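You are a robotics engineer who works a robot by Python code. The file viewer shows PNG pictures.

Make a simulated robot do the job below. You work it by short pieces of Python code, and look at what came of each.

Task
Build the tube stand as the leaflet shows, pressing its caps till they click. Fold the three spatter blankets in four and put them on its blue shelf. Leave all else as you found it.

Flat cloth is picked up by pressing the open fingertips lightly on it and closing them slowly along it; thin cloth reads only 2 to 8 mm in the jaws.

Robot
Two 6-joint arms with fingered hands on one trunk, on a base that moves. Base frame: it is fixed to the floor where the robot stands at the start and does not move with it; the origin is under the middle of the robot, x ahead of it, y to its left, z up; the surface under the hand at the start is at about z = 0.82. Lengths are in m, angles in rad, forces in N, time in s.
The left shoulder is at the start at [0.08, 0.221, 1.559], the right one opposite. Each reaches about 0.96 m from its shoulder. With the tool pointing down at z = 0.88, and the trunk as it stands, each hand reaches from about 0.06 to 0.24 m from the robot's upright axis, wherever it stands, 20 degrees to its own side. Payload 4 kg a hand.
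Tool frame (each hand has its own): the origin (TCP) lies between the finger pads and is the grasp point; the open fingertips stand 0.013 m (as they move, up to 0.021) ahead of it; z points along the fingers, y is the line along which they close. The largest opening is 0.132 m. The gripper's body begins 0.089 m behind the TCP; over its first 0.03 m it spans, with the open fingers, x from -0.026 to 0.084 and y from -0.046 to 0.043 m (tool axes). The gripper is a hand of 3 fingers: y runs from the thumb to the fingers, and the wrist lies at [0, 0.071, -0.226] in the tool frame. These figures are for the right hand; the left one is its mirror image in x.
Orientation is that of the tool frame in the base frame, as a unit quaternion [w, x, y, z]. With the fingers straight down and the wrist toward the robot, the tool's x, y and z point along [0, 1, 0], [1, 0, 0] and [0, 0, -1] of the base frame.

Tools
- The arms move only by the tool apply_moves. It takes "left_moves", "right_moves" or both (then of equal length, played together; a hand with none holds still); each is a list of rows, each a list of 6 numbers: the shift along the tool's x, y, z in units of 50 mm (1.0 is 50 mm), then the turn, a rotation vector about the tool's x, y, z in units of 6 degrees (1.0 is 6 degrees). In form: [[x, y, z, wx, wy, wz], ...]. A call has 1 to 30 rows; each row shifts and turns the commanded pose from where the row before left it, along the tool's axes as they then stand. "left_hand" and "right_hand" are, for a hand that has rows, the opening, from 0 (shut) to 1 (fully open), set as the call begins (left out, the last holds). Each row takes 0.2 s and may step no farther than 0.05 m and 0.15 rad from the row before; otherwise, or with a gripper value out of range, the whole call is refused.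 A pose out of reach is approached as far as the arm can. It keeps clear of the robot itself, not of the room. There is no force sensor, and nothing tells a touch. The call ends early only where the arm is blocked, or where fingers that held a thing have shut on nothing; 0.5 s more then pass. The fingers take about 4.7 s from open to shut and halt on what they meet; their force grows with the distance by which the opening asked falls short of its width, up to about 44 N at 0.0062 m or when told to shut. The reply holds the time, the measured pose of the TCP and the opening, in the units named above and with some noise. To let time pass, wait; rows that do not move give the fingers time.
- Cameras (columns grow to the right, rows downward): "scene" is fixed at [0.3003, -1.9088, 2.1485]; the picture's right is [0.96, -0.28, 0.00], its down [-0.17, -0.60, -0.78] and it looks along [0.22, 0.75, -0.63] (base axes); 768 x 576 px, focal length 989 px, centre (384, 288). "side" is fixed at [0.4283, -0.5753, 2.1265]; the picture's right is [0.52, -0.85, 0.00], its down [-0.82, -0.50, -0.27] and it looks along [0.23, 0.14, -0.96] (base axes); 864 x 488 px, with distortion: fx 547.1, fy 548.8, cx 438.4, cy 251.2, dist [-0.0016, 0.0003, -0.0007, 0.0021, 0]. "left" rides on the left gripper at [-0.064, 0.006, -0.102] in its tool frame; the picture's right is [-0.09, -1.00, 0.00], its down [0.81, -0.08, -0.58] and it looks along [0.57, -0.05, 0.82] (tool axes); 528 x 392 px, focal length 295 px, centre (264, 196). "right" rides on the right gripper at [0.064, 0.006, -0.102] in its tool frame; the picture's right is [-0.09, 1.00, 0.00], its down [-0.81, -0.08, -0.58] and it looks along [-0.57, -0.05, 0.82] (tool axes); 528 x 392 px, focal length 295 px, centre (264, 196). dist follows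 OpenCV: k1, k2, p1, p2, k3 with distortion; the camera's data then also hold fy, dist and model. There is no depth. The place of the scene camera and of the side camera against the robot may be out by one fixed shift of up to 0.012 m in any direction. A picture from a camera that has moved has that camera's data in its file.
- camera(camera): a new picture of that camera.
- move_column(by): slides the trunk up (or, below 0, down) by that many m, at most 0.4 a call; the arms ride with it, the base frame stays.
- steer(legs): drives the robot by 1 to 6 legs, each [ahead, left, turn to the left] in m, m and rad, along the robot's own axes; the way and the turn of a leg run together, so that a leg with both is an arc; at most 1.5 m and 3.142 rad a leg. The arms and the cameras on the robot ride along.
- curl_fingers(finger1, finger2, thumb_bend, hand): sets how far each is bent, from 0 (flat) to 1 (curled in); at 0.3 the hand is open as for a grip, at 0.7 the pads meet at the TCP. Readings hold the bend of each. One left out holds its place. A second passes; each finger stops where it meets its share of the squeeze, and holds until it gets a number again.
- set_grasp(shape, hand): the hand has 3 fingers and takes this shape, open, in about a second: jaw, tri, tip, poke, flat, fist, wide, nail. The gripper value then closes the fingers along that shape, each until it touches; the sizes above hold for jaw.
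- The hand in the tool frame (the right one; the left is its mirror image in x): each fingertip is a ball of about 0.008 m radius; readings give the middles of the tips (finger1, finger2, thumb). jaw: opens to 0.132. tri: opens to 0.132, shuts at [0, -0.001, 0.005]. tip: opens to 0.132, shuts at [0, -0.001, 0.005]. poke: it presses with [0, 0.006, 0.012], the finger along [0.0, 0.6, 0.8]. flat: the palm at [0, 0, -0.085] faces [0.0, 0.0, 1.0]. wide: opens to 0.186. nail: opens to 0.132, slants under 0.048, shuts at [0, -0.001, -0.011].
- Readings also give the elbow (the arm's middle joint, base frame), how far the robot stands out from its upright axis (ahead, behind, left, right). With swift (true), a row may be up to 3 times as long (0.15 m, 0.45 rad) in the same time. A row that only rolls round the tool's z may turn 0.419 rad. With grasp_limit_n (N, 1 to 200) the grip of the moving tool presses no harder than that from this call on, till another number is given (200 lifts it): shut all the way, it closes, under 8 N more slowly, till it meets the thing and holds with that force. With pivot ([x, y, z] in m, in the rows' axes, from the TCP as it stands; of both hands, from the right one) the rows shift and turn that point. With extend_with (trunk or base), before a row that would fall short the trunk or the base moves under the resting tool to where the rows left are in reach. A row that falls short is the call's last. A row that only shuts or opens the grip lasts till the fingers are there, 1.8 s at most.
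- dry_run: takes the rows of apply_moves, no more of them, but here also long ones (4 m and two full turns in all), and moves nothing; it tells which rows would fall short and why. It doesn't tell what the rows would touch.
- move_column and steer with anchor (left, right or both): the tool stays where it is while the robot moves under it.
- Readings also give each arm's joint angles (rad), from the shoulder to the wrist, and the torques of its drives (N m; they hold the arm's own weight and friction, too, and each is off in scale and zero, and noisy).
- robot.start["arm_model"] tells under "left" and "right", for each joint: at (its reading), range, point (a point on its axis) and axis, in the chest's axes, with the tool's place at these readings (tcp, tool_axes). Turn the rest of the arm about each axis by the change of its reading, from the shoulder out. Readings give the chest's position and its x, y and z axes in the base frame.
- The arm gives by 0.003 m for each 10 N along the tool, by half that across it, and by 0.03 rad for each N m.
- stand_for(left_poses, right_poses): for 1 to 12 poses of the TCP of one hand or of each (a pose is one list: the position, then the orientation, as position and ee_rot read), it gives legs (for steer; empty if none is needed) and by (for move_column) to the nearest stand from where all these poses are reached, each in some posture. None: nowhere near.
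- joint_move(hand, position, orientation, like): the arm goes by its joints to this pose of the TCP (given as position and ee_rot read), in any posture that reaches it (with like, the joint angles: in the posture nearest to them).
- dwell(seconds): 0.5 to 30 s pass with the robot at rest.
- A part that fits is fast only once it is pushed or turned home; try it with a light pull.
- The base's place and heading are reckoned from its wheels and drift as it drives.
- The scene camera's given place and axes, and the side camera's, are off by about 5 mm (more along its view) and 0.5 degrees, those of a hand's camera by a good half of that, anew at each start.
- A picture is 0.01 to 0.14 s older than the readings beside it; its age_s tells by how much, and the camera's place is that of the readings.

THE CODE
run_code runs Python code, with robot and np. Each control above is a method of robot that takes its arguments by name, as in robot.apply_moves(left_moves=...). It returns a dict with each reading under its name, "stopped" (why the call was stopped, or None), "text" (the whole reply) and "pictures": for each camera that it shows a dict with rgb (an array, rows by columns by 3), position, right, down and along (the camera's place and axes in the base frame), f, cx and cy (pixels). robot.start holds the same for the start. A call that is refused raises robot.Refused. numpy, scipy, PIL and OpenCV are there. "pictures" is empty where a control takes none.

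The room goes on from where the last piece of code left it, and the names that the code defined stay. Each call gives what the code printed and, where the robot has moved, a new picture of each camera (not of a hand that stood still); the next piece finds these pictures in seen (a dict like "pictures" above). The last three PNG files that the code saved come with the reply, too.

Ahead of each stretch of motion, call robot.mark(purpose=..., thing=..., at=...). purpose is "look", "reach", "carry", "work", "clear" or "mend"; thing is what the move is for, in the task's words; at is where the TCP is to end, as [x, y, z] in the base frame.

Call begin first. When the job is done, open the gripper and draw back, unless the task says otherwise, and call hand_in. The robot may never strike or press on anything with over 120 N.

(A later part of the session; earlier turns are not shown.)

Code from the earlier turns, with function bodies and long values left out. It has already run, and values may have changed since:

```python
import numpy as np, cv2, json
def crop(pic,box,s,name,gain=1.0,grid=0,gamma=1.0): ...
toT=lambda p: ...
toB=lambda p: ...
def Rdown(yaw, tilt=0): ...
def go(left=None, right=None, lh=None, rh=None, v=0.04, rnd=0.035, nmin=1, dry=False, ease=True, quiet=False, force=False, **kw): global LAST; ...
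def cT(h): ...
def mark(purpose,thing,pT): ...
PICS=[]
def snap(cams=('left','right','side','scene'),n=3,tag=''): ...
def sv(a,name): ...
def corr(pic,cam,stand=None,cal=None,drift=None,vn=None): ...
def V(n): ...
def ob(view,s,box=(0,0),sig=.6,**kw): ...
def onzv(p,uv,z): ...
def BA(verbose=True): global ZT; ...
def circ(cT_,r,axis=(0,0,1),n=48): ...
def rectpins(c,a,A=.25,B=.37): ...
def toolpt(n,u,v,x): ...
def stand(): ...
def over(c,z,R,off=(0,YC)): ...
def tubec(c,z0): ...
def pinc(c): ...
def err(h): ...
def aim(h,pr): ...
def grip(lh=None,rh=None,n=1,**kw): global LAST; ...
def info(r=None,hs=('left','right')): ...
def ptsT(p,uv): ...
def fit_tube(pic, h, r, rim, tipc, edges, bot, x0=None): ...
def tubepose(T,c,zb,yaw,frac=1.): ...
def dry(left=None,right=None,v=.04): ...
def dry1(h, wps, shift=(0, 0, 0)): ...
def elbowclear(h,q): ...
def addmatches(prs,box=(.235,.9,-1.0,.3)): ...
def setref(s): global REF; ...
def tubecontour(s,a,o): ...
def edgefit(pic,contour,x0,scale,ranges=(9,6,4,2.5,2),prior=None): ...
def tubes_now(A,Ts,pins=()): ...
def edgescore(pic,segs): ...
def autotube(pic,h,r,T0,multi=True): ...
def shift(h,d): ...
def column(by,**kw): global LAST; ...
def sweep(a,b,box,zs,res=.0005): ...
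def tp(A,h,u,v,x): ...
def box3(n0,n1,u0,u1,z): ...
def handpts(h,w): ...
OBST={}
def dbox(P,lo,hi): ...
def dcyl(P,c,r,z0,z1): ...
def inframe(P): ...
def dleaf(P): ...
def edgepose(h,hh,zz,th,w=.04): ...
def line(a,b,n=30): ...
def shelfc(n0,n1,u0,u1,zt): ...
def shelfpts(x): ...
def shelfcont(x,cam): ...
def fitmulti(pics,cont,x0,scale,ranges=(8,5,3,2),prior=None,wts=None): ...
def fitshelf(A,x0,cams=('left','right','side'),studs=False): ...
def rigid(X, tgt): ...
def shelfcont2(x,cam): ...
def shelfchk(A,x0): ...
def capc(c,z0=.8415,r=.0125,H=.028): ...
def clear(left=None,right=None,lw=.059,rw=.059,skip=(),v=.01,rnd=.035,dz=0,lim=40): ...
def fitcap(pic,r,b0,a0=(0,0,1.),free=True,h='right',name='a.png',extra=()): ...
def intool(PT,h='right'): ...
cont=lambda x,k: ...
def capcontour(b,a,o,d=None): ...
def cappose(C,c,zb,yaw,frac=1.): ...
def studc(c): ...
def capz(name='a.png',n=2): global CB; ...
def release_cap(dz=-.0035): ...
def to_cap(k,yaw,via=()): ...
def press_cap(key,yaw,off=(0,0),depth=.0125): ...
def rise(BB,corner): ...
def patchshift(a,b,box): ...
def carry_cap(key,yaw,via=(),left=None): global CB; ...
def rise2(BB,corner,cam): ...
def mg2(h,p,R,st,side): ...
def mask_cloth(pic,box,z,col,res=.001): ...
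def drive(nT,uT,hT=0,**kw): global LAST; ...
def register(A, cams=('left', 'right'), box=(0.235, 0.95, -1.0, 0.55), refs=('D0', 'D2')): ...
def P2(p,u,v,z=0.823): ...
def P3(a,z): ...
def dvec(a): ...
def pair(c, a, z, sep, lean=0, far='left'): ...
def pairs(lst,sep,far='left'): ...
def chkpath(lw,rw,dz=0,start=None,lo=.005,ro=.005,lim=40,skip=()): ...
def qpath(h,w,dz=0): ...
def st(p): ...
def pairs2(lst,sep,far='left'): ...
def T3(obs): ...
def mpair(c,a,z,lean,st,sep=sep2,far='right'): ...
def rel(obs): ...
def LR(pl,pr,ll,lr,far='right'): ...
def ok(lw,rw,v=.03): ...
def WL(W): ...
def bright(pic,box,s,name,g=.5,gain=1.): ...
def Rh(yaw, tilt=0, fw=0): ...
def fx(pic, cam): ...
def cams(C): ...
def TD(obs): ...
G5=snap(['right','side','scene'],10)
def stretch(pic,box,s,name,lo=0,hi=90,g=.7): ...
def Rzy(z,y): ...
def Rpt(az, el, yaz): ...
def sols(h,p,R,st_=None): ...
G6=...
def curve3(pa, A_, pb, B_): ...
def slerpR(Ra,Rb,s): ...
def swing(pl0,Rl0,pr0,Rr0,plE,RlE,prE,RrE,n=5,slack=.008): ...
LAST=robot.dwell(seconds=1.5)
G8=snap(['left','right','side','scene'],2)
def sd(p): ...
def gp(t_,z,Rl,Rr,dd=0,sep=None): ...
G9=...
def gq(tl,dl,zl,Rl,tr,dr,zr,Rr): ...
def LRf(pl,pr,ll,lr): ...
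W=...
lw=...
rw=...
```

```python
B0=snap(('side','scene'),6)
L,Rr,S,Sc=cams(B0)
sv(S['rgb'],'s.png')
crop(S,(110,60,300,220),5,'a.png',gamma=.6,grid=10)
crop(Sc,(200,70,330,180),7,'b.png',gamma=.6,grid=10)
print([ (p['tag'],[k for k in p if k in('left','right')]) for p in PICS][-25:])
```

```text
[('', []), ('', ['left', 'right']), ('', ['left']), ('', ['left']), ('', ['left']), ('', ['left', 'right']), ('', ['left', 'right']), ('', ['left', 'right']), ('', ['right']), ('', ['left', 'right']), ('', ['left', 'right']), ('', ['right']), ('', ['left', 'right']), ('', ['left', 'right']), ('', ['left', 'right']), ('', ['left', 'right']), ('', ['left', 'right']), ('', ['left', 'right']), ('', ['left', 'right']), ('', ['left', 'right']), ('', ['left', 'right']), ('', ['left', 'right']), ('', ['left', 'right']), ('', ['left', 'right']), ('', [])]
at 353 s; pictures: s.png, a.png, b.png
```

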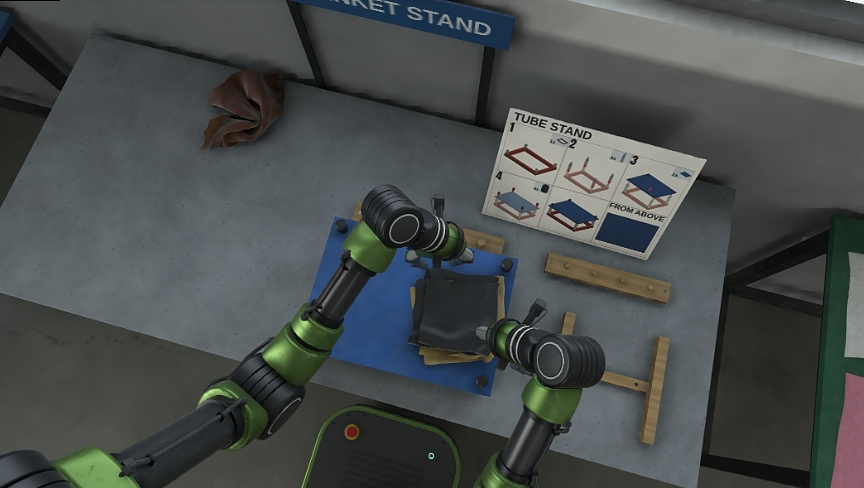

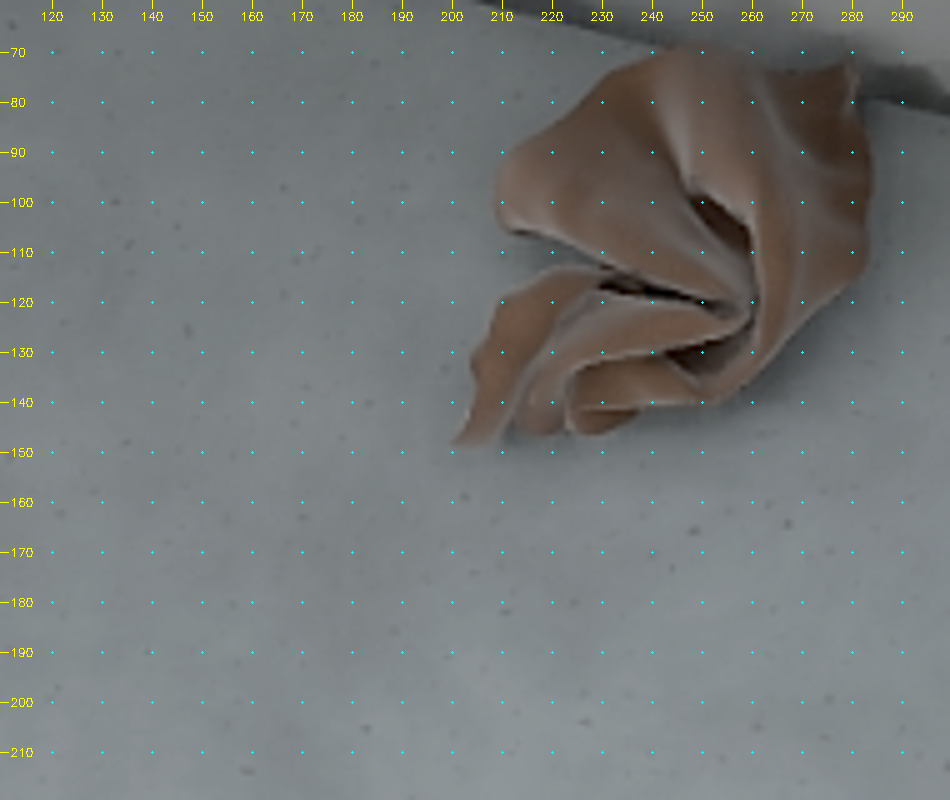

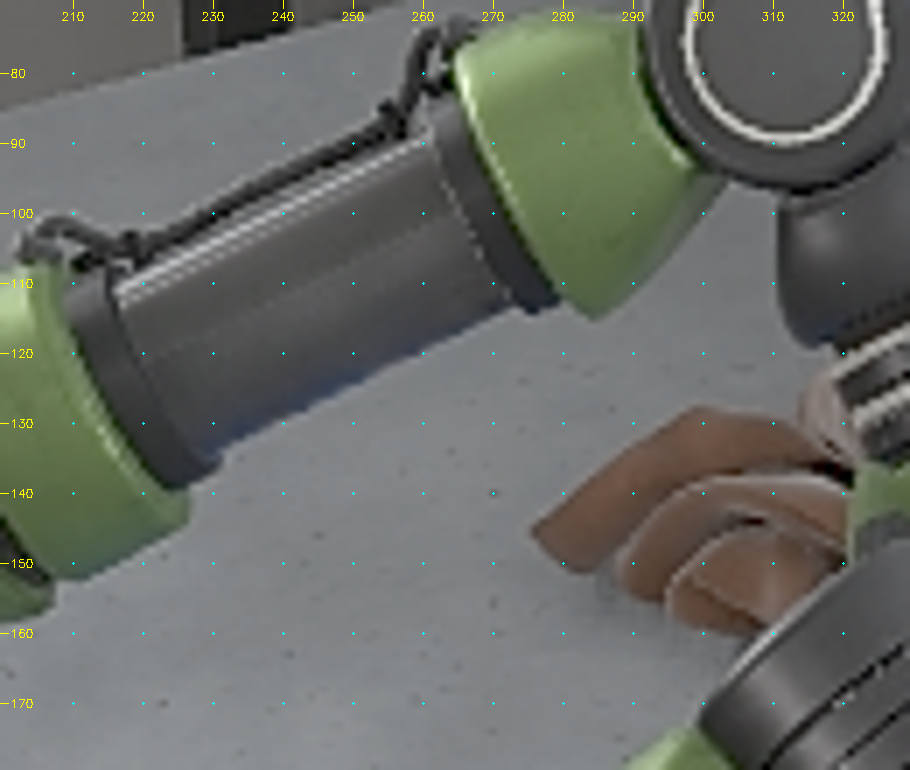

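```python
St=corr(B0['side'],'side'); Sct=corr(B0['scene'],'scene')
print(T3([(St,200.2,148.7),(Sct,275.6,146.0)]))
print(T3([(St,209,147.5),(Sct,283,151.5)]))
print('flap free edge')
curve3(St,[(203.5,142),(204,132),(208,123),(211,118.5),(220,113.5),(229,113)],Sct,[(275.6,146),(283,139),(291,133),(299,128),(307,129),(314,132),(320,137)])
# earlier pics
names=[k for k,v in globals().items() if isinstance(v,dict) and 'tag' in v and 'r' in v]
print(names)
for k in names:
    v=globals()[k]
    for h in('left','right'):
        if h in v:
            p=corr(v[h],h); X=toB([.72,.085,.85])-p['position']; z=X@p['along']
            uu=p['cx']+p['f']*(X@p['right'])/z; vv=p['cy']+p['f']*(X@p['down'])/z
            if z>0 and 0<uu<528 and 0<vv<392: print(k,h,round(z,3),round(uu),round(vv),toT(p['position']).round(2))
```

```text
(array([0.7059, 0.0834, 0.8447]), array([0.3, 0.3]))
(array([0.7201, 0.0711, 0.8303]), array([0.6, 0.6]))
flap free edge
    [0.7186 0.0701 0.8652] [0. 0.]
    [0.7428 0.0759 0.871 ] [0.1 0.1]
    [0.7634 0.0673 0.8848] [0.1 0.1]
    [0.7789 0.0667 0.8813] [0. 0.]
    [0.804  0.0573 0.8683] [0. 0.]
    [0.8142 0.0412 0.8586] [1.4 1.4]
['A4', 'A5', 'A6', 'A7', 'A8', 'A9', 'A10', 'A11', 'A', 'A12', 'A13', 'A14', 'A15', 'A15b', 'A16', 'A17', 'A18', 'A19', 'A20', 'A21', 'A22', 'B0', 'B1', 'B2', 'C2', 'Bp', 'Bq', 'B', 'C1', 'C3', 'C4', 'C5', 'C6', 'C7', 'C8', 'C9', 'C10', 'C11', 'C12', 'C13', 'C14', 'C15', 'C16', 'C17', 'C18', 'C19', 'C20', 'C21', 'C22', 'C23', 'G0', 'G1', 'G2', 'G3', 'G4', 'G5', 'G6', 'G7', 'G8', 'G9', 'G10', 'G11', 'G12', 'G13', 'G14', 'G15', 'G16', 'G17', 'G18']
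A right 0.86 417 131 [ 0.37 -0.81  1.08]
A18 right 1.068 501 90 [ 0.33 -1.28  0.93]
A19 right 1.116 474 88 [ 0.33 -1.28  1.02]
A20 right 0.86 417 131 [ 0.37 -0.81  1.08]
G6 left 0.497 329 11 [0.49 0.2  1.39]
G8 right 0.373 174 8 [0.64 0.01 1.29]
at 353 s; pictures: none, as the robot has not moved
```

```python
crop(G6['left'],(280,0,440,70),6,'a.png',gamma=.6,grid=10)
crop(G8['right'],(100,0,300,80),5,'b.png',gamma=.6,grid=10)
# stack all scene pictures with the brown unoccluded
sc=[p['scene']['rgb'][90:175,260:380].astype(float) for p in PICS if 'scene' in p]
med=np.median(np.array(sc),0)
d=np.array([np.abs(s-med).mean() for s in sc]); print(np.sort(d).round(1))
good=[s for s,x in zip(sc,d) if x<np.percentile(d,30)]
m=np.mean(good,0)
full=B0['scene']['rgb'].copy(); full[90:175,260:380]=m.astype(np.uint8)
crop(full,(260,90,380,175),8,'c.png',gamma=.6,grid=10)
```

```text
[ 1.   1.   1.   1.1  1.1  1.2  1.2  1.3  1.3  1.3  1.3  1.4  1.4  1.5  1.5  1.5  1.5  1.5  1.5  1.5  1.5  1.5  1.5  1.5  1.5  1.6  1.6  1.6  1.6  1.6  1.6
  1.7  1.7  1.7  1.7  1.7  1.7  1.7  1.7  1.8  2.2  2.3  2.5  2.5  2.7  4.1  5.1  5.1  5.4  7.5  7.6  9.5  9.8 11.4 12.4 12.4 13.1 13.1 13.2 13.7 14.6 14.6
 15.5 17.3 17.4 18.6 21.4]
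at 353 s; pictures: a.png, b.png, c.png
```

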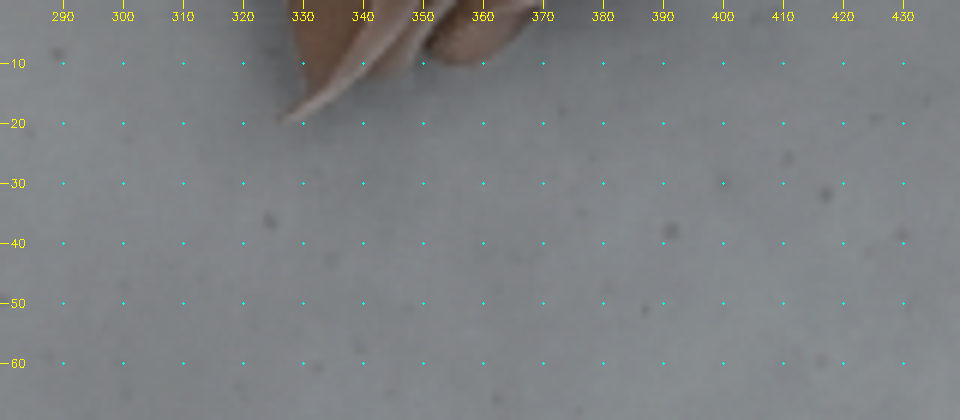

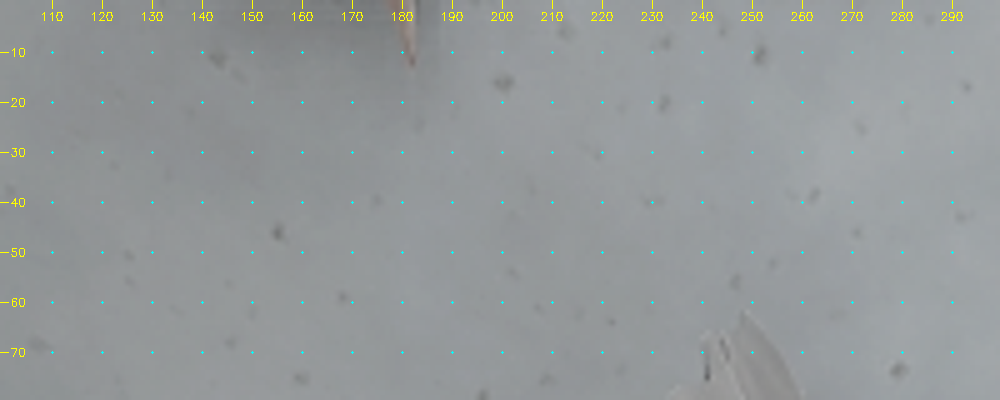

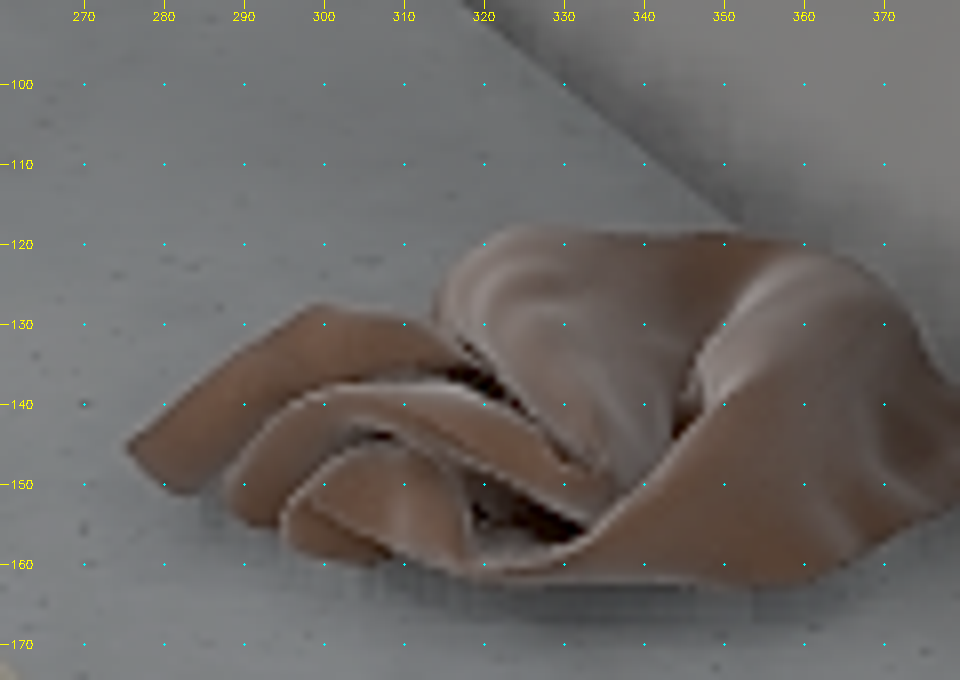

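```python
print(LAST['text'][-1500:])
print(toT(St['position']),toT(Sct['position']))
print(list(OBST))
for st in[(0.03,0.128,0,1.45),(0.03,0.128,0,1.40),(0.03,0.08,0,1.45),(0.03,0.08,0,1.50),(0.0,0.1,0,1.40),(0.05,0.1,0,1.48)]:
    print(st)
    for fw in(25,35,45,55):
        print('   ',fw,sols('left',(0.735,0.078,0.846),Rh(85,0,fw),st))
```

```text
time_s: 352.6
left_position: [0.6675, -0.4317, 1.131]
left_ee_rot: [0.001, -0.228, 0.974, 0.003]
left_gripper_width: 0.0393
left_shape: jaw
left_bend: [0.58, 0.58, 0.58]
left_fingertips: [[-0.0122, 0.0284, 0.0047], [0.0114, 0.0263, 0.0046], [0.0004, -0.0294, 0.0036]]
left_joint angles: [-0.403, 0.377, 0.0, 1.627, 0.564, -1.574, 2.269]
left_joint torques: [0.67, 11.85, -1.32, 4.53, 0.43, 0.26, -0.02]
left_elbow: [0.308, -0.333, 1.25]
right_position: [0.5882, -0.6207, 1.1302]
right_ee_rot: [-0.003, 1.0, 0.012, -0.001]
right_gripper_width: 0.0391
right_shape: jaw
right_bend: [0.58, 0.58, 0.58]
right_fingertips: [[0.0123, 0.0284, 0.0051], [-0.012, 0.0268, 0.0049], [-0.0007, -0.0286, 0.0032]]
right_joint angles: [0.154, -0.054, 0.0, 2.183, 0.752, -1.92, 2.028]
right_joint torques: [0.24, 9.37, 0.28, 6.58, 0.55, 0.04, -0.21]
right_elbow: [0.28, -0.735, 1.208]
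left joints allow a turn about the tool's z of: [0.698, -0.698]
right joints allow a turn about the tool's z of: [1.047, 0.0]
trunk travel left (down, up): [-0.837, 0.003]
robot x, y, heading: [0.1269, -0.5493, 0.291]
stands out: [0.64, 0.29, 0.31, 0.33]
chest position: [0.1262, -0.5482, 1.5841]
chest axes: [[0.9583, 0.2857, -0.0022], [-0.2857, 0.9583, 0.0006], [0.0023, 0.0001, 1.0]]
[ 0.2465 -0.6737  2.1247] [-0.252  -1.9172  2.143 ]
['table', 'wall', 'tubes', 'frame', 'shelf', 'leaflet', 'rest', 'racks', 'caps', 'capped']
(0.03, 0.128, 0, 1.45)
    25 ['m0.70 ec0.38 [-0.4  0.6  0.7  0.7 -0.9  1.4]', 'm0.42 ec0.38 [-0.4  0.6  0.7 -2.4  0.9 -1.8]']
    35 ['m0.85 ec0.34 [-0.4  0.5  0.9  0.7 -0.8  1.3]', 'm0.42 ec0.34 [-0.4  0.5  0.9 -2.4  0.8 -1.9]']
    45 ['m0.90 ec0.32 [-0.4  0.4  0.9  0.8 -0.6  1.1]', 'm0.49 ec0.32 [-0.4  0.4  0.9 -2.4  0.6 -2. ]']
    55 ['m0.88 ec0.30 [-0.4  0.4  0.9  1.  -0.4  0.8]', 'm0.68 ec0.30 [-0.4  0.4  0.9 -2.2  0.4 -2.3]']
(0.03, 0.128, 0, 1.4)
    25 ['m0.94 ec0.36 [-0.4  0.6  1.   0.6 -1.   1.5]', 'm0.34 ec0.36 [-0.4  0.6  1.  -2.5  1.  -1.6]']
    35 ['m1.06 ec0.33 [-0.4  0.4  1.1  0.6 -0.9  1.4]', 'm0.33 ec0.33 [-0.4  0.4  1.1 -2.5  0.9 -1.7]']
    45 ['m1.12 ec0.31 [-0.4  0.4  1.2  0.6 -0.7  1.3]', 'm0.34 ec0.31 [-0.4  0.4  1.2 -2.5  0.7 -1.8]']
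    55 ['m1.12 ec0.29 [-0.4  0.3  1.2  0.7 -0.5  1.1]', 'm0.43 ec0.29 [-0.4  0.3  1.2 -2.4  0.5 -2. ]']
(0.03, 0.08, 0, 1.45)
    25 ['m0.82 ec0.37 [-0.3  0.5  0.9  0.7 -1.   1.3]', 'm0.43 ec0.37 [-0.3  0.5  0.9 -2.4  1.  -1.8]']
    35 ['m0.94 ec0.34 [-0.3  0.4  1.   0.7 -0.8  1.2]', 'm0.45 ec0.34 [-0.3  0.4  1.  -2.4  0.8 -1.9]']
    45 ['m0.99 ec0.31 [-0.3  0.3  1.   0.8 -0.7  1.1]', 'm0.52 ec0.31 [-0.3  0.3  1.  -2.3  0.7 -2.1]']
    55 ['m0.98 ec0.29 [-0.3  0.3  1.   1.  -0.5  0.8]', 'm0.63 ec0.29 [-0.3  0.3  1.  -2.2  0.5 -2.4]']
(0.03, 0.08, 0, 1.5)
    25 ['m0.46 ec0.40 [-0.3  0.7  0.5  0.8 -0.8  1.1]', 'm0.46 ec0.40 [-0.3  0.7  0.5 -2.3  0.8 -2. ]']
    35 ['m0.65 ec0.36 [-0.3  0.5  0.7  0.9 -0.7  1. ]', 'm0.60 ec0.36 [-0.3  0.5  0.7 -2.3  0.7 -2.1]']
    45 ['m0.70 ec0.33 [-0.3  0.4  0.7  1.  -0.6  0.8]', 'm0.64 ec0.33 [-0.3  0.4  0.7 -2.1  0.6 -2.4]']
    55 ['m0.66 ec0.32 [-0.3  0.4  0.7  1.4 -0.4  0.3]', 'm0.18 ec0.32 [-0.3  0.4  0.7 -1.8  0.4 -2.8]']
(0.0, 0.1, 0, 1.4)
    25 ['m0.81 ec0.39 [-0.3  0.6  0.8  0.7 -1.   1.4]', 'm0.39 ec0.39 [-0.3  0.6  0.8 -2.5  1.  -1.7]']
    35 ['m0.95 ec0.36 [-0.3  0.5  1.   0.7 -0.9  1.3]', 'm0.39 ec0.36 [-0.3  0.5  1.  -2.5  0.9 -1.8]']
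    45 ['m1.02 ec0.33 [-0.3  0.4  1.1  0.7 -0.8  1.2]', 'm0.42 ec0.33 [-0.3  0.4  1.1 -2.4  0.8 -2. ]']
    55 ['m1.03 ec0.31 [-0.4  0.4  1.1  0.8 -0.6  1. ]', 'm0.54 ec0.31 [-0.4  0.4  1.1 -2.3  0.6 -2.2]']
(0.05, 0.1, 0, 1.48)
    25 ['m0.75 ec0.36 [-0.3  0.5  0.8  0.7 -0.9  1.3]', 'm0.45 ec0.36 [-0.3  0.5  0.8 -2.4  0.9 -1.8]']
    35 ['m0.87 ec0.33 [-0.3  0.4  0.9  0.8 -0.8  1.2]', 'm0.48 ec0.33 [-0.3  0.4  0.9 -2.4  0.8 -2. ]']
    45 ['m0.91 ec0.30 [-0.4  0.3  0.9  0.9 -0.6  1. ]', 'm0.57 ec0.30 [-0.4  0.3  0.9 -2.3  0.6 -2.1]']
    55 ['m0.87 ec0.29 [-0.4  0.3  0.9  1.1 -0.4  0.6]', 'm0.50 ec0.29 [-0.4  0.3  0.9 -2.   0.4 -2.5]']
at 353 s; pictures: none, as the robot has not moved
```

```python
a=Sc['rgb'].copy()
def prj(p,X):
    X=toB(X)-p['position']; z=X@p['along']; return p['cx']+p['f']*(X@p['right'])/z, p['cy']+p['f']*(X@p['down'])/z
st=stand(); print(st)
for dn in(0,.1,.15,.2):
    for du in(-.1,):
        pts=[prj(Sc,(st[0]+dn,st[1]+du,z)) for z in(.3,.82,1.2)]
        cv2.polylines(a,[np.round(pts).astype(np.int32)],False,(255,255,0),1)
        cv2.circle(a,tuple(int(x) for x in pts[1]),3,(255,0,0),-1)
sv(cv2.resize(a,None,fx=1.5,fy=1.5),'a.png')
```

```text
(np.float64(-0.03237093165853751), np.float64(-0.562837652244018), np.float64(0.006511331924924257), np.float64(1.5841))
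at 353 s; pictures: a.png
```

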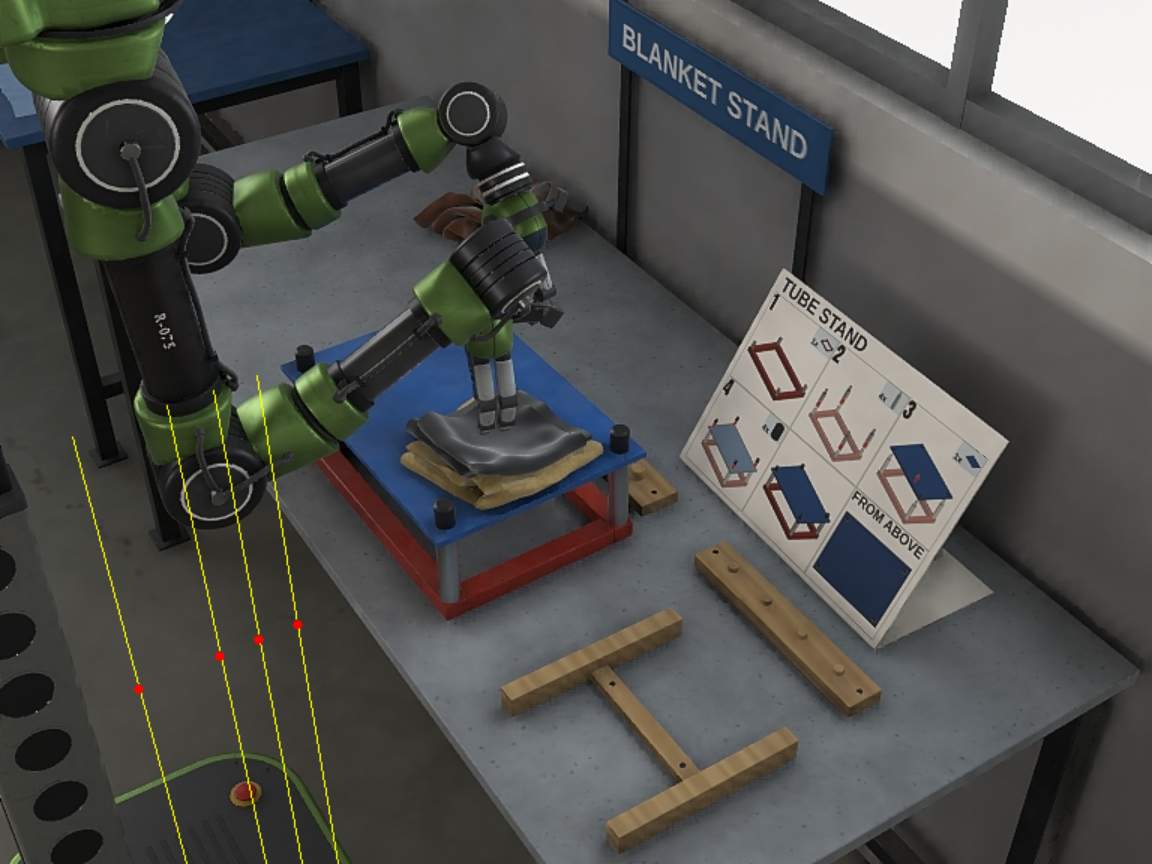

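```python
mark('reach','brown spatter blanket',(0.73,0.078,0.846))
drive(0.04,0.105,0)
column(-0.10)
H0=snap(('left','right','side','scene'),3)
x=register(H0); print(x)
print(cT('left'),cT('right'))
```

```text
left T[0.5894 0.0622 1.1303] w0.0393 err(mm) [0. 0. 0.] rot(deg) [0. 0. 0.]
right T[ 0.4601 -0.0972  1.1299] w0.0391 err(mm) [0. 0. 0.] rot(deg) [0. 0. 0.]
[0.0354 0.1037 0.0085 1.5841]
left T[0.5898 0.0615 1.0314] w0.0393 err(mm) [ 0.3 -0.6  1.5] rot(deg) [0. 0. 0.]
right T[ 0.4602 -0.0977  1.0307] w0.0391 err(mm) [ 0.1 -0.4  1.2] rot(deg) [ 0.1 -0.  -0. ]
chest 1.4837
140 true-told (mm) [-0.2 -1.3] rot deg -1.20 at [0.4981 0.1093] inl 1.0
(array([-0.0002, -0.0013, -0.021 ]), array([0.4981, 0.1093]))
(array([0.5894, 0.0622, 1.0299]), array([[-0.9847, -0.1745, -0.0018],
       [-0.1745,  0.9846,  0.0041],
       [ 0.001 ,  0.0043, -1.    ]])) (array([ 0.4601, -0.0972,  1.0295]), array([[ 0.9668, -0.2556, -0.0009],
       [-0.2556, -0.9668,  0.0044],
       [-0.0019, -0.004 , -1.    ]]))
at 359 s; pictures: scene, right, left, side
```

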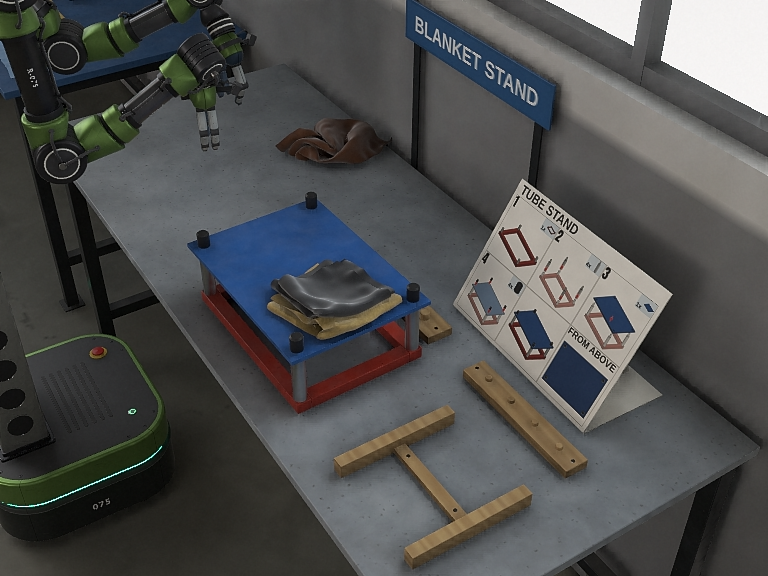

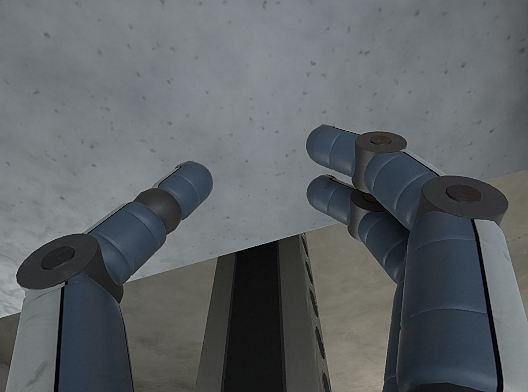

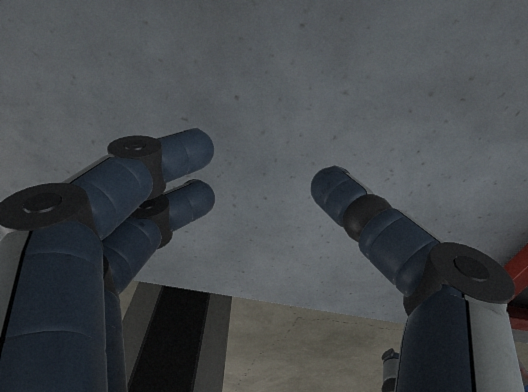

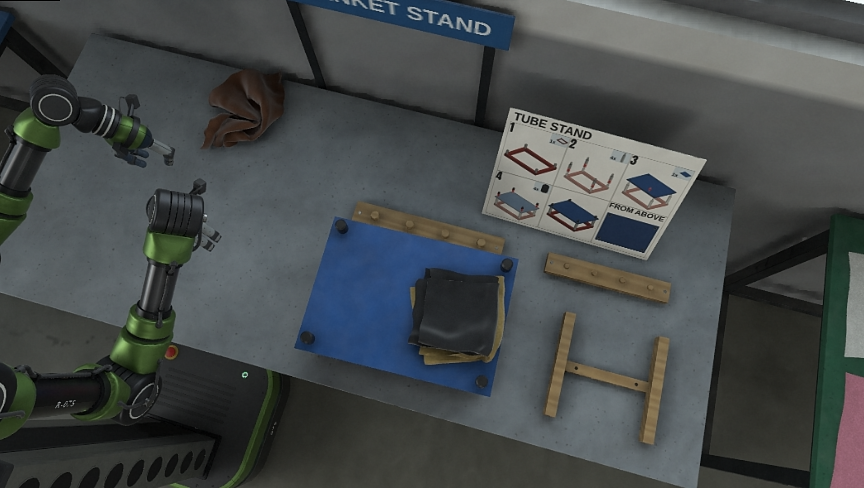

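```python
DR=[x[0],x[1]]
L,Rr,S,Sc=cams(H0)
tip,e=T3([(S,200.2,148.7),(Sc,275.6,146.0)]); print(tip,e)
Rg=Rpt(-10,50,80)
pg=np.array([tip[0]+.022,tip[1]-.005,0.848])
pre=pg-Rg[:,2]*0.075
print(pg,pre)
lw=[(pre,Rg)]
clear(lw,None,.035,.039)
if ok(lw,None):
    mark('reach','brown spatter blanket',pg)
    go(lw,None,lh=.26,v=.035)
H1=snap(('left','side','scene'),4)
L,Rr,S,Sc=cams(H1)
crop(L,(130,0,400,260),3.5,'a.png',gamma=.55,grid=10)
```

```text
[0.7066 0.0891 0.8447] [0.4 0.4]
[0.7286 0.0841 0.848 ] [0.6811 0.0925 0.9055]
left margin 0.45 jump 0.06 elbow 0.274 {}
dry: OK 10
left rows 9 margin 0.47 jump 0.17 q [-0.3   0.22  1.32  0.79 -0.94  1.15]
left T[0.6814 0.0914 0.9062] w0.0331 err(mm) [ 0.3 -1.1  0.7] rot(deg) [0.  0.1 0. ]
at 361 s; pictures: scene, left, side, a.png
```

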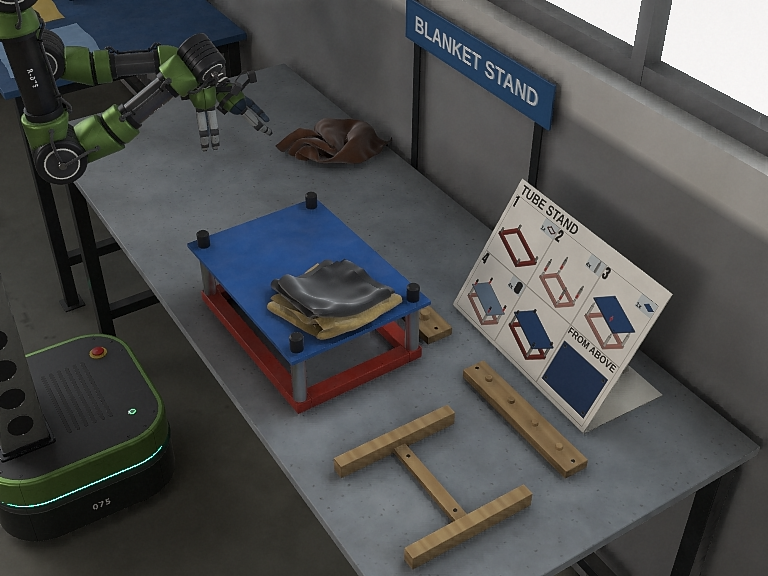

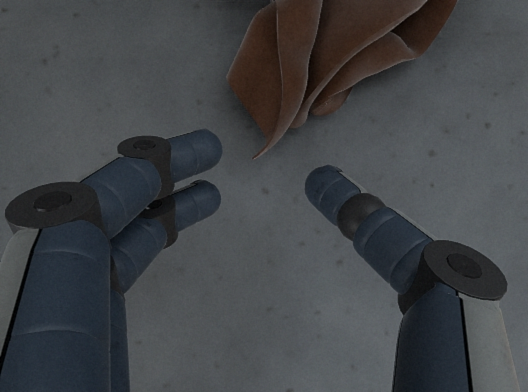

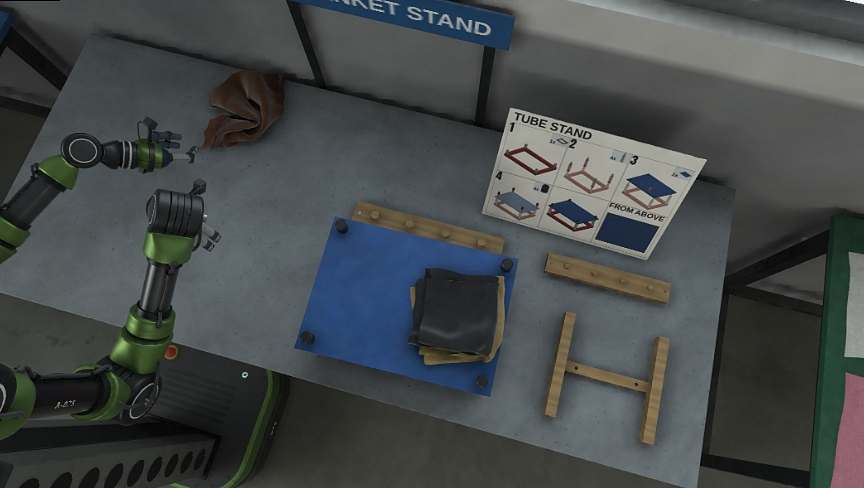

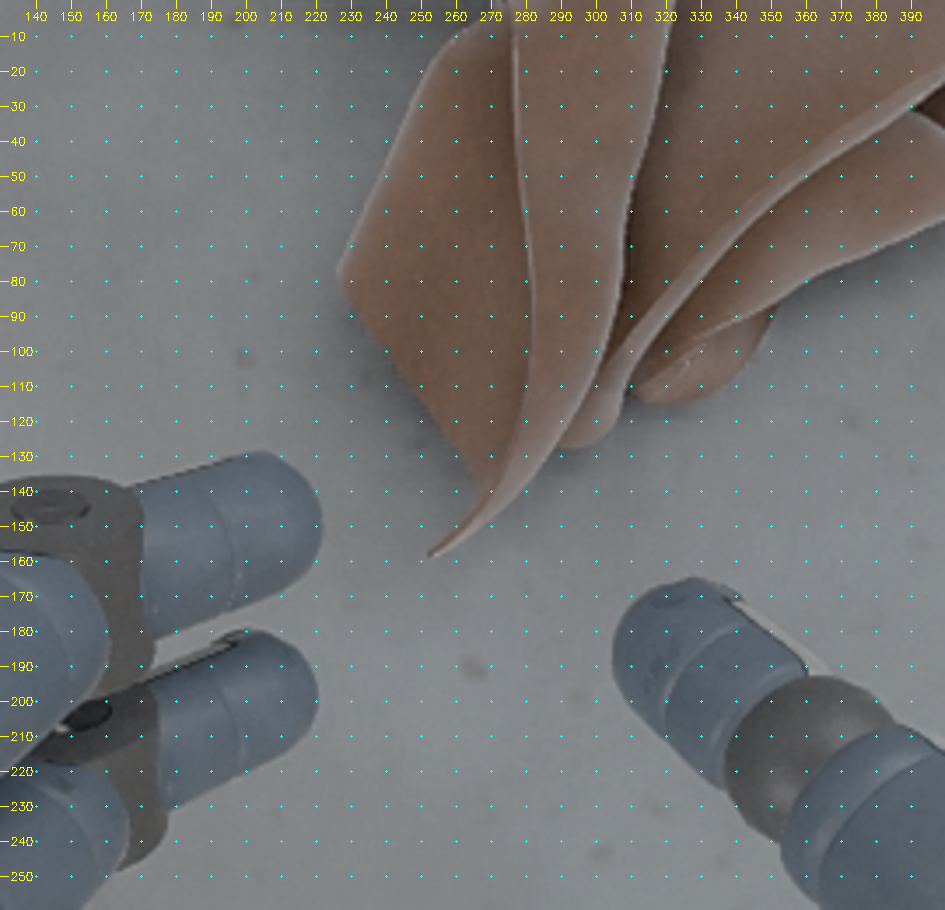

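```python
print(T3([(L,252,158.5),(S,200.2,148.7),(Sc,275.6,146.0)]))
print('top edge L vs scene')
curve3(L,[(265,147),(274,133),(280,112),(282,85),(279,55),(276,15)],Sc,[(275.6,146),(283,139),(291,133),(299,128),(307,129),(314,132),(320,137)])
print('top edge L vs side')
curve3(L,[(265,147),(274,133),(280,112),(282,85),(279,55),(276,15)],S,[(200.2,148.7),(203.5,142),(204,132),(208,123),(211,118.5),(220,113.5),(229,113)])
print('hem',T3([(L,272,145),(Sc,282,151.5)]), P2(L,270,142,.826),P2(L,227,78,.826), P2(L,297,127,.828))
def prj(p,X):
    X=toB(X)-p['position']; z=X@p['along']; return np.array([p['cx']+p['f']*(X@p['right'])/z, p['cy']+p['f']*(X@p['down'])/z])
print(prj(L,pg))
```

```text
(array([0.7071, 0.0911, 0.8429]), array([0.8, 1. , 0.5]))
top edge L vs scene
    [0.7105 0.0838 0.8524] [0.1 0.1]
    [0.7161 0.0787 0.8607] [0.1 0.1]
    [0.7251 0.0752 0.8689] [0.1 0.1]
    [0.7367 0.0737 0.8753] [0.2 0.2]
    [0.7504 0.0744 0.8802] [0.1 0.1]
    [0.768  0.0747 0.8857] [0. 0.]
top edge L vs side
    [0.7105 0.0838 0.8531] [0.1 0.1]
    [0.7161 0.0787 0.8611] [0. 0.]
    [0.7245 0.0755 0.8705] [0.1 0.1]
    [0.7344 0.0746 0.8804] [0.1 0.1]
    [0.7488 0.075  0.8833] [0.1 0.1]
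    [0.7696 0.0743 0.8834] [0. 0.]
hem (array([0.7171, 0.0769, 0.8313]), array([0.3, 0.3])) [0.7203 0.0776 0.826 ] [0.7674 0.1025 0.826 ] [0.7286 0.0583 0.828 ]
[260.9573 119.9019]
at 361 s; pictures: none, as the robot has not moved
```

```python
print('ridge2 L vs scene')
curve3(L,[(303,120),(305,106),(313,93),(330,72),(350,53),(380,33)],Sc,[(290,154),(288.5,150),(291,144),(296,139.5),(303,137.5),(312,137.3),(320,139)])
print('ridge2 L vs side')
curve3(L,[(303,120),(305,106),(313,93),(330,72),(350,53),(380,33)],S,[(216,146),(214,141),(216,133),(222,126),(232,121),(245,120)])
crop(L,(230,40,370,170),7,'a.png',gamma=.55,grid=10)
crop(S,(190,105,250,155),16,'b.png',gamma=.55,grid=5)
crop(Sc,(268,120,328,168),16,'c.png',gamma=.55,grid=5)
```

```text
ridge2 L vs scene
    [0.7277 0.0575 0.8445] [0. 0.]
    [0.7329 0.0576 0.854 ] [0. 0.]
    [0.7371 0.0542 0.8622] [0.1 0.1]
    [0.7434 0.0466 0.8728] [0.1 0.1]
    [0.7497 0.0372 0.8794] [0. 0.]
    [0.7544 0.0242 0.8874] [0.1 0.1]
ridge2 L vs side
    [0.7288 0.0567 0.8411] [0. 0.]
    [0.7331 0.0575 0.8535] [0. 0.]
    [0.737  0.0542 0.8623] [0. 0.]
    [0.7417 0.0478 0.8763] [0. 0.]
    [0.7447 0.0411 0.8884] [0.1 0.1]
    [0.7458 0.0318 0.9012] [0.1 0.1]
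at 361 s; pictures: a.png, b.png, c.png
```

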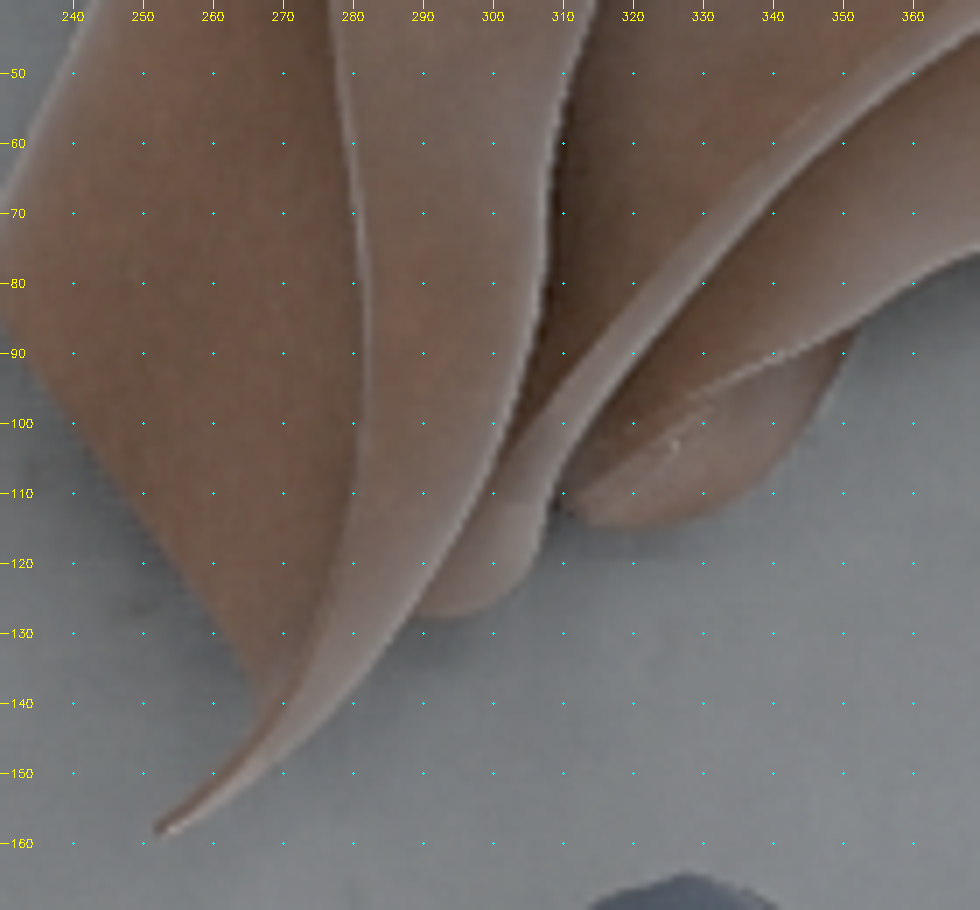

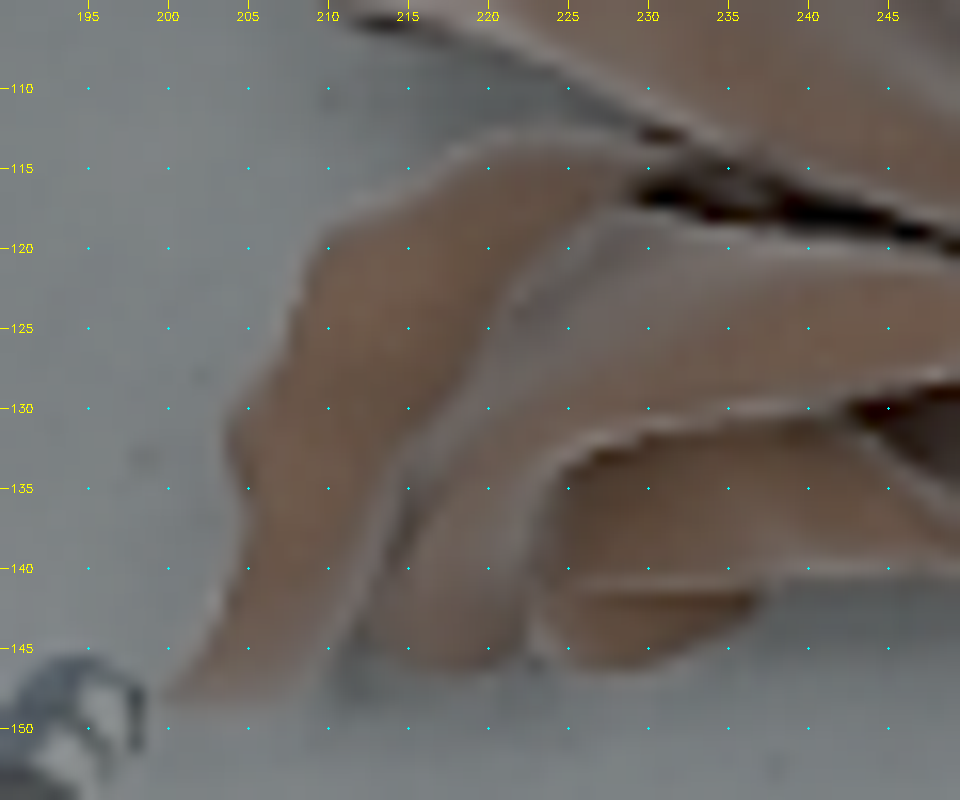

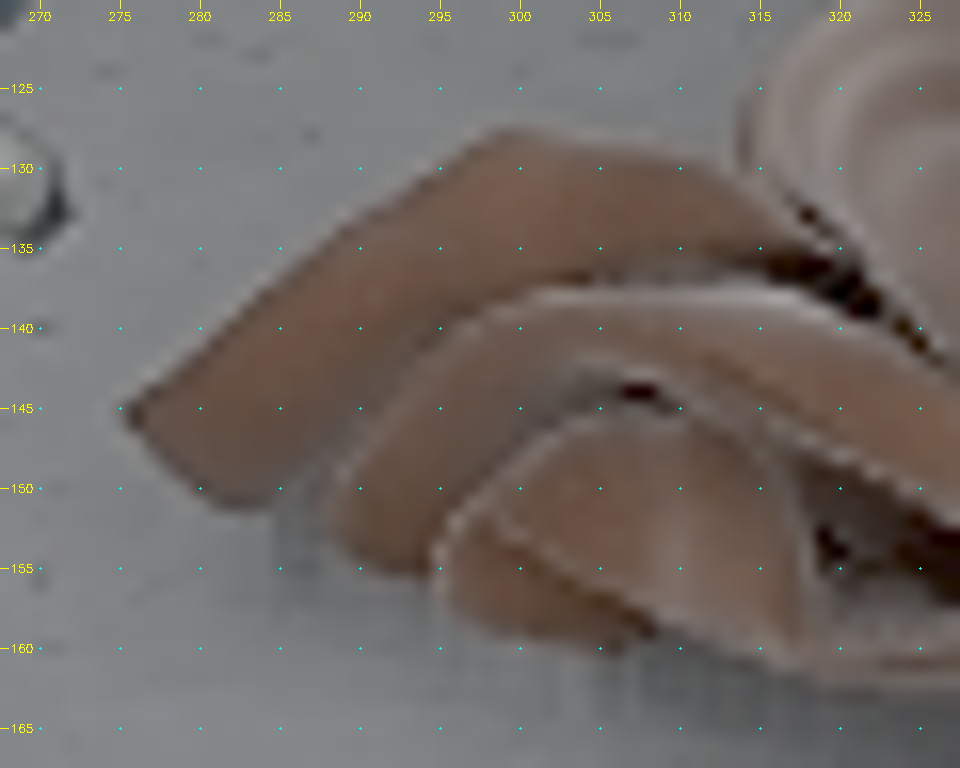

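```python
Rg=Rpt(-38,52,52)
pg=np.array([0.7226,0.0734,0.8515])
lw=[(pg-Rg[:,2]*0.035,Rg),(pg,Rg)]
clear(lw,None,.033,.039)
if ok(lw,None,.015):
    mark('reach','brown spatter blanket',pg)
    go(lw,None,v=.015,rnd=.015)
H2=snap(('left','side','scene'),3)
L,Rr,S,Sc=cams(H2)
crop(L,(130,40,400,300),3.5,'a.png',gamma=.55,grid=10)
```

```text
left margin 0.27 jump 0.15 elbow 0.278 {'table': (10.7, 0.95, 18.0)}
dry: OK 15
left rows 15 margin 0.27 jump 0.18 q [-0.2   0.74  0.31  1.04 -1.14  0.34]
left T[0.7231 0.0725 0.8518] w0.0331 err(mm) [ 0.5 -0.9  0.3] rot(deg) [-0.1 -0.1 -0. ]
at 366 s; pictures: scene, left, side, a.png
```

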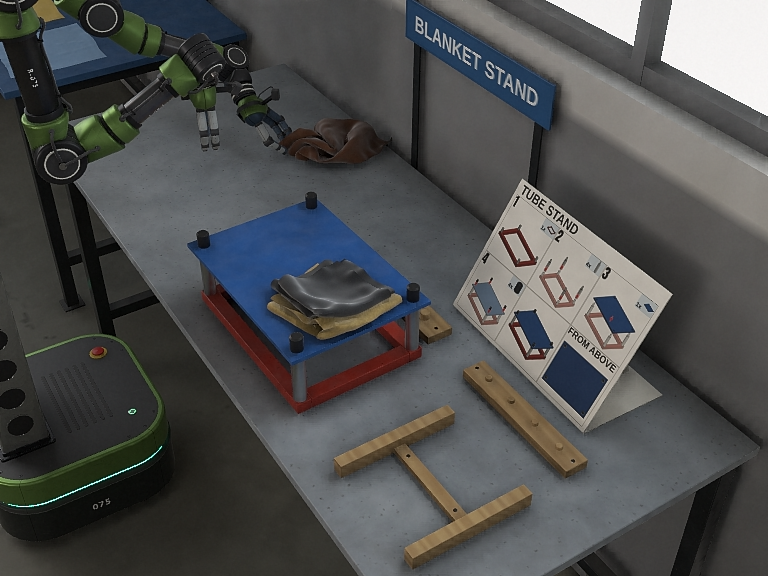

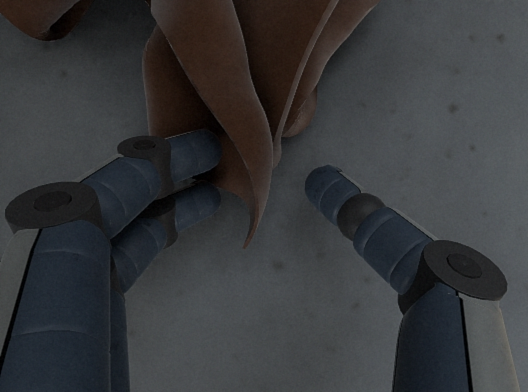

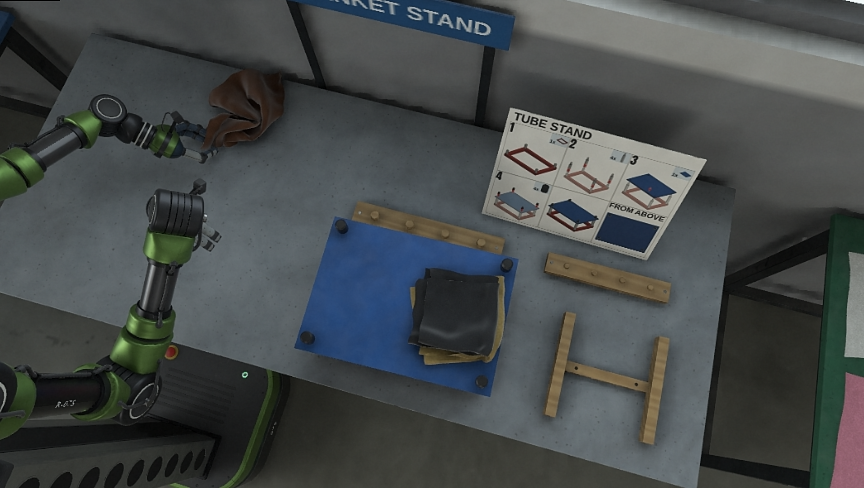

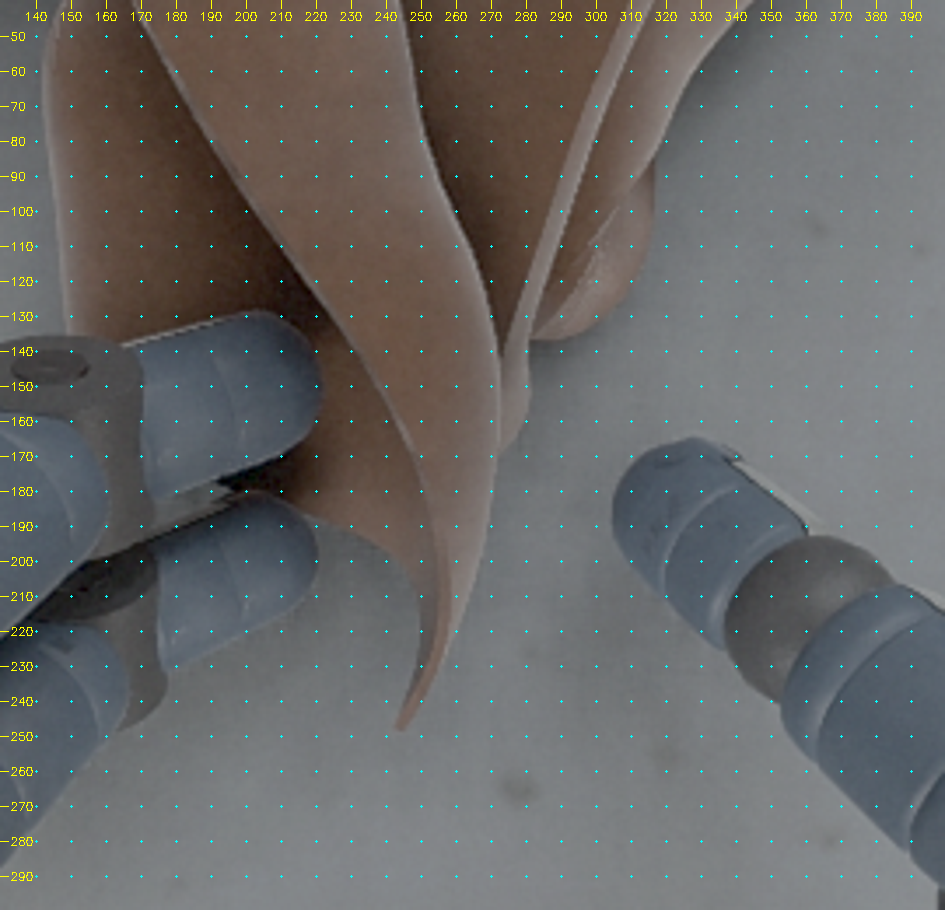

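```python
grip(lh=0)
stH=(stand()[0],stand()[1],stand()[2],1.584)
for R_,nm in[(Rpt(-40,60,50),'pt-40,60'),(Rpt(-40,50,50),'pt-40,50'),(Rh(60,0,25),'Rh60,25'),(Rh(75,0,25),'Rh75,25'),(Rh(50,0,30),'Rh50,30'),(Rh(92,0,25),'Rh92')]:
    print(nm,sols('left',(.56,.165,1.30),R_,stH))
```

```text
left T[0.7226 0.0726 0.8514] w0.0000 err(mm) [ 0.  -0.8 -0.1] rot(deg) [-0.3 -0.   0. ]
pt-40,60 ['m-0.16 ec0.33 [-0.1  0.4  2.1 -2.   2.2 -1.6]', 'm-0.16 ec0.33 [-0.1  0.4  2.1  1.1 -2.2  1.6]']
pt-40,50 ['m-0.04 ec0.30 [-0.   0.3  2.2 -2.   2.  -1.7]', 'm-0.04 ec0.30 [-0.   0.3  2.2  1.1 -2.   1.4]']
Rh60,25 ['m-0.21 ec0.33 [-0.3  0.4  2.2 -2.4  2.2 -1.4]', 'm-0.21 ec0.33 [-0.3  0.4  2.2  0.7 -2.2  1.7]']
Rh75,25 ['m-0.06 ec0.31 [-0.3  0.3  2.2 -2.5  2.1 -1.2]', 'm-0.06 ec0.31 [-0.3  0.3  2.2  0.7 -2.1  1.9]']
Rh50,30 ['m-0.27 ec0.32 [-0.3  0.4  2.2 -2.5  2.3 -1.6]', 'm-0.27 ec0.32 [-0.3  0.4  2.2  0.7 -2.3  1.5]']
Rh92 ['m0.12 ec0.30 [-0.3  0.3  2.3 -2.5  1.9 -1. ]', 'm0.12 ec0.30 [-0.3  0.3  2.3  0.6 -1.9  2.1]']
at 368 s; pictures: scene, left, side
```

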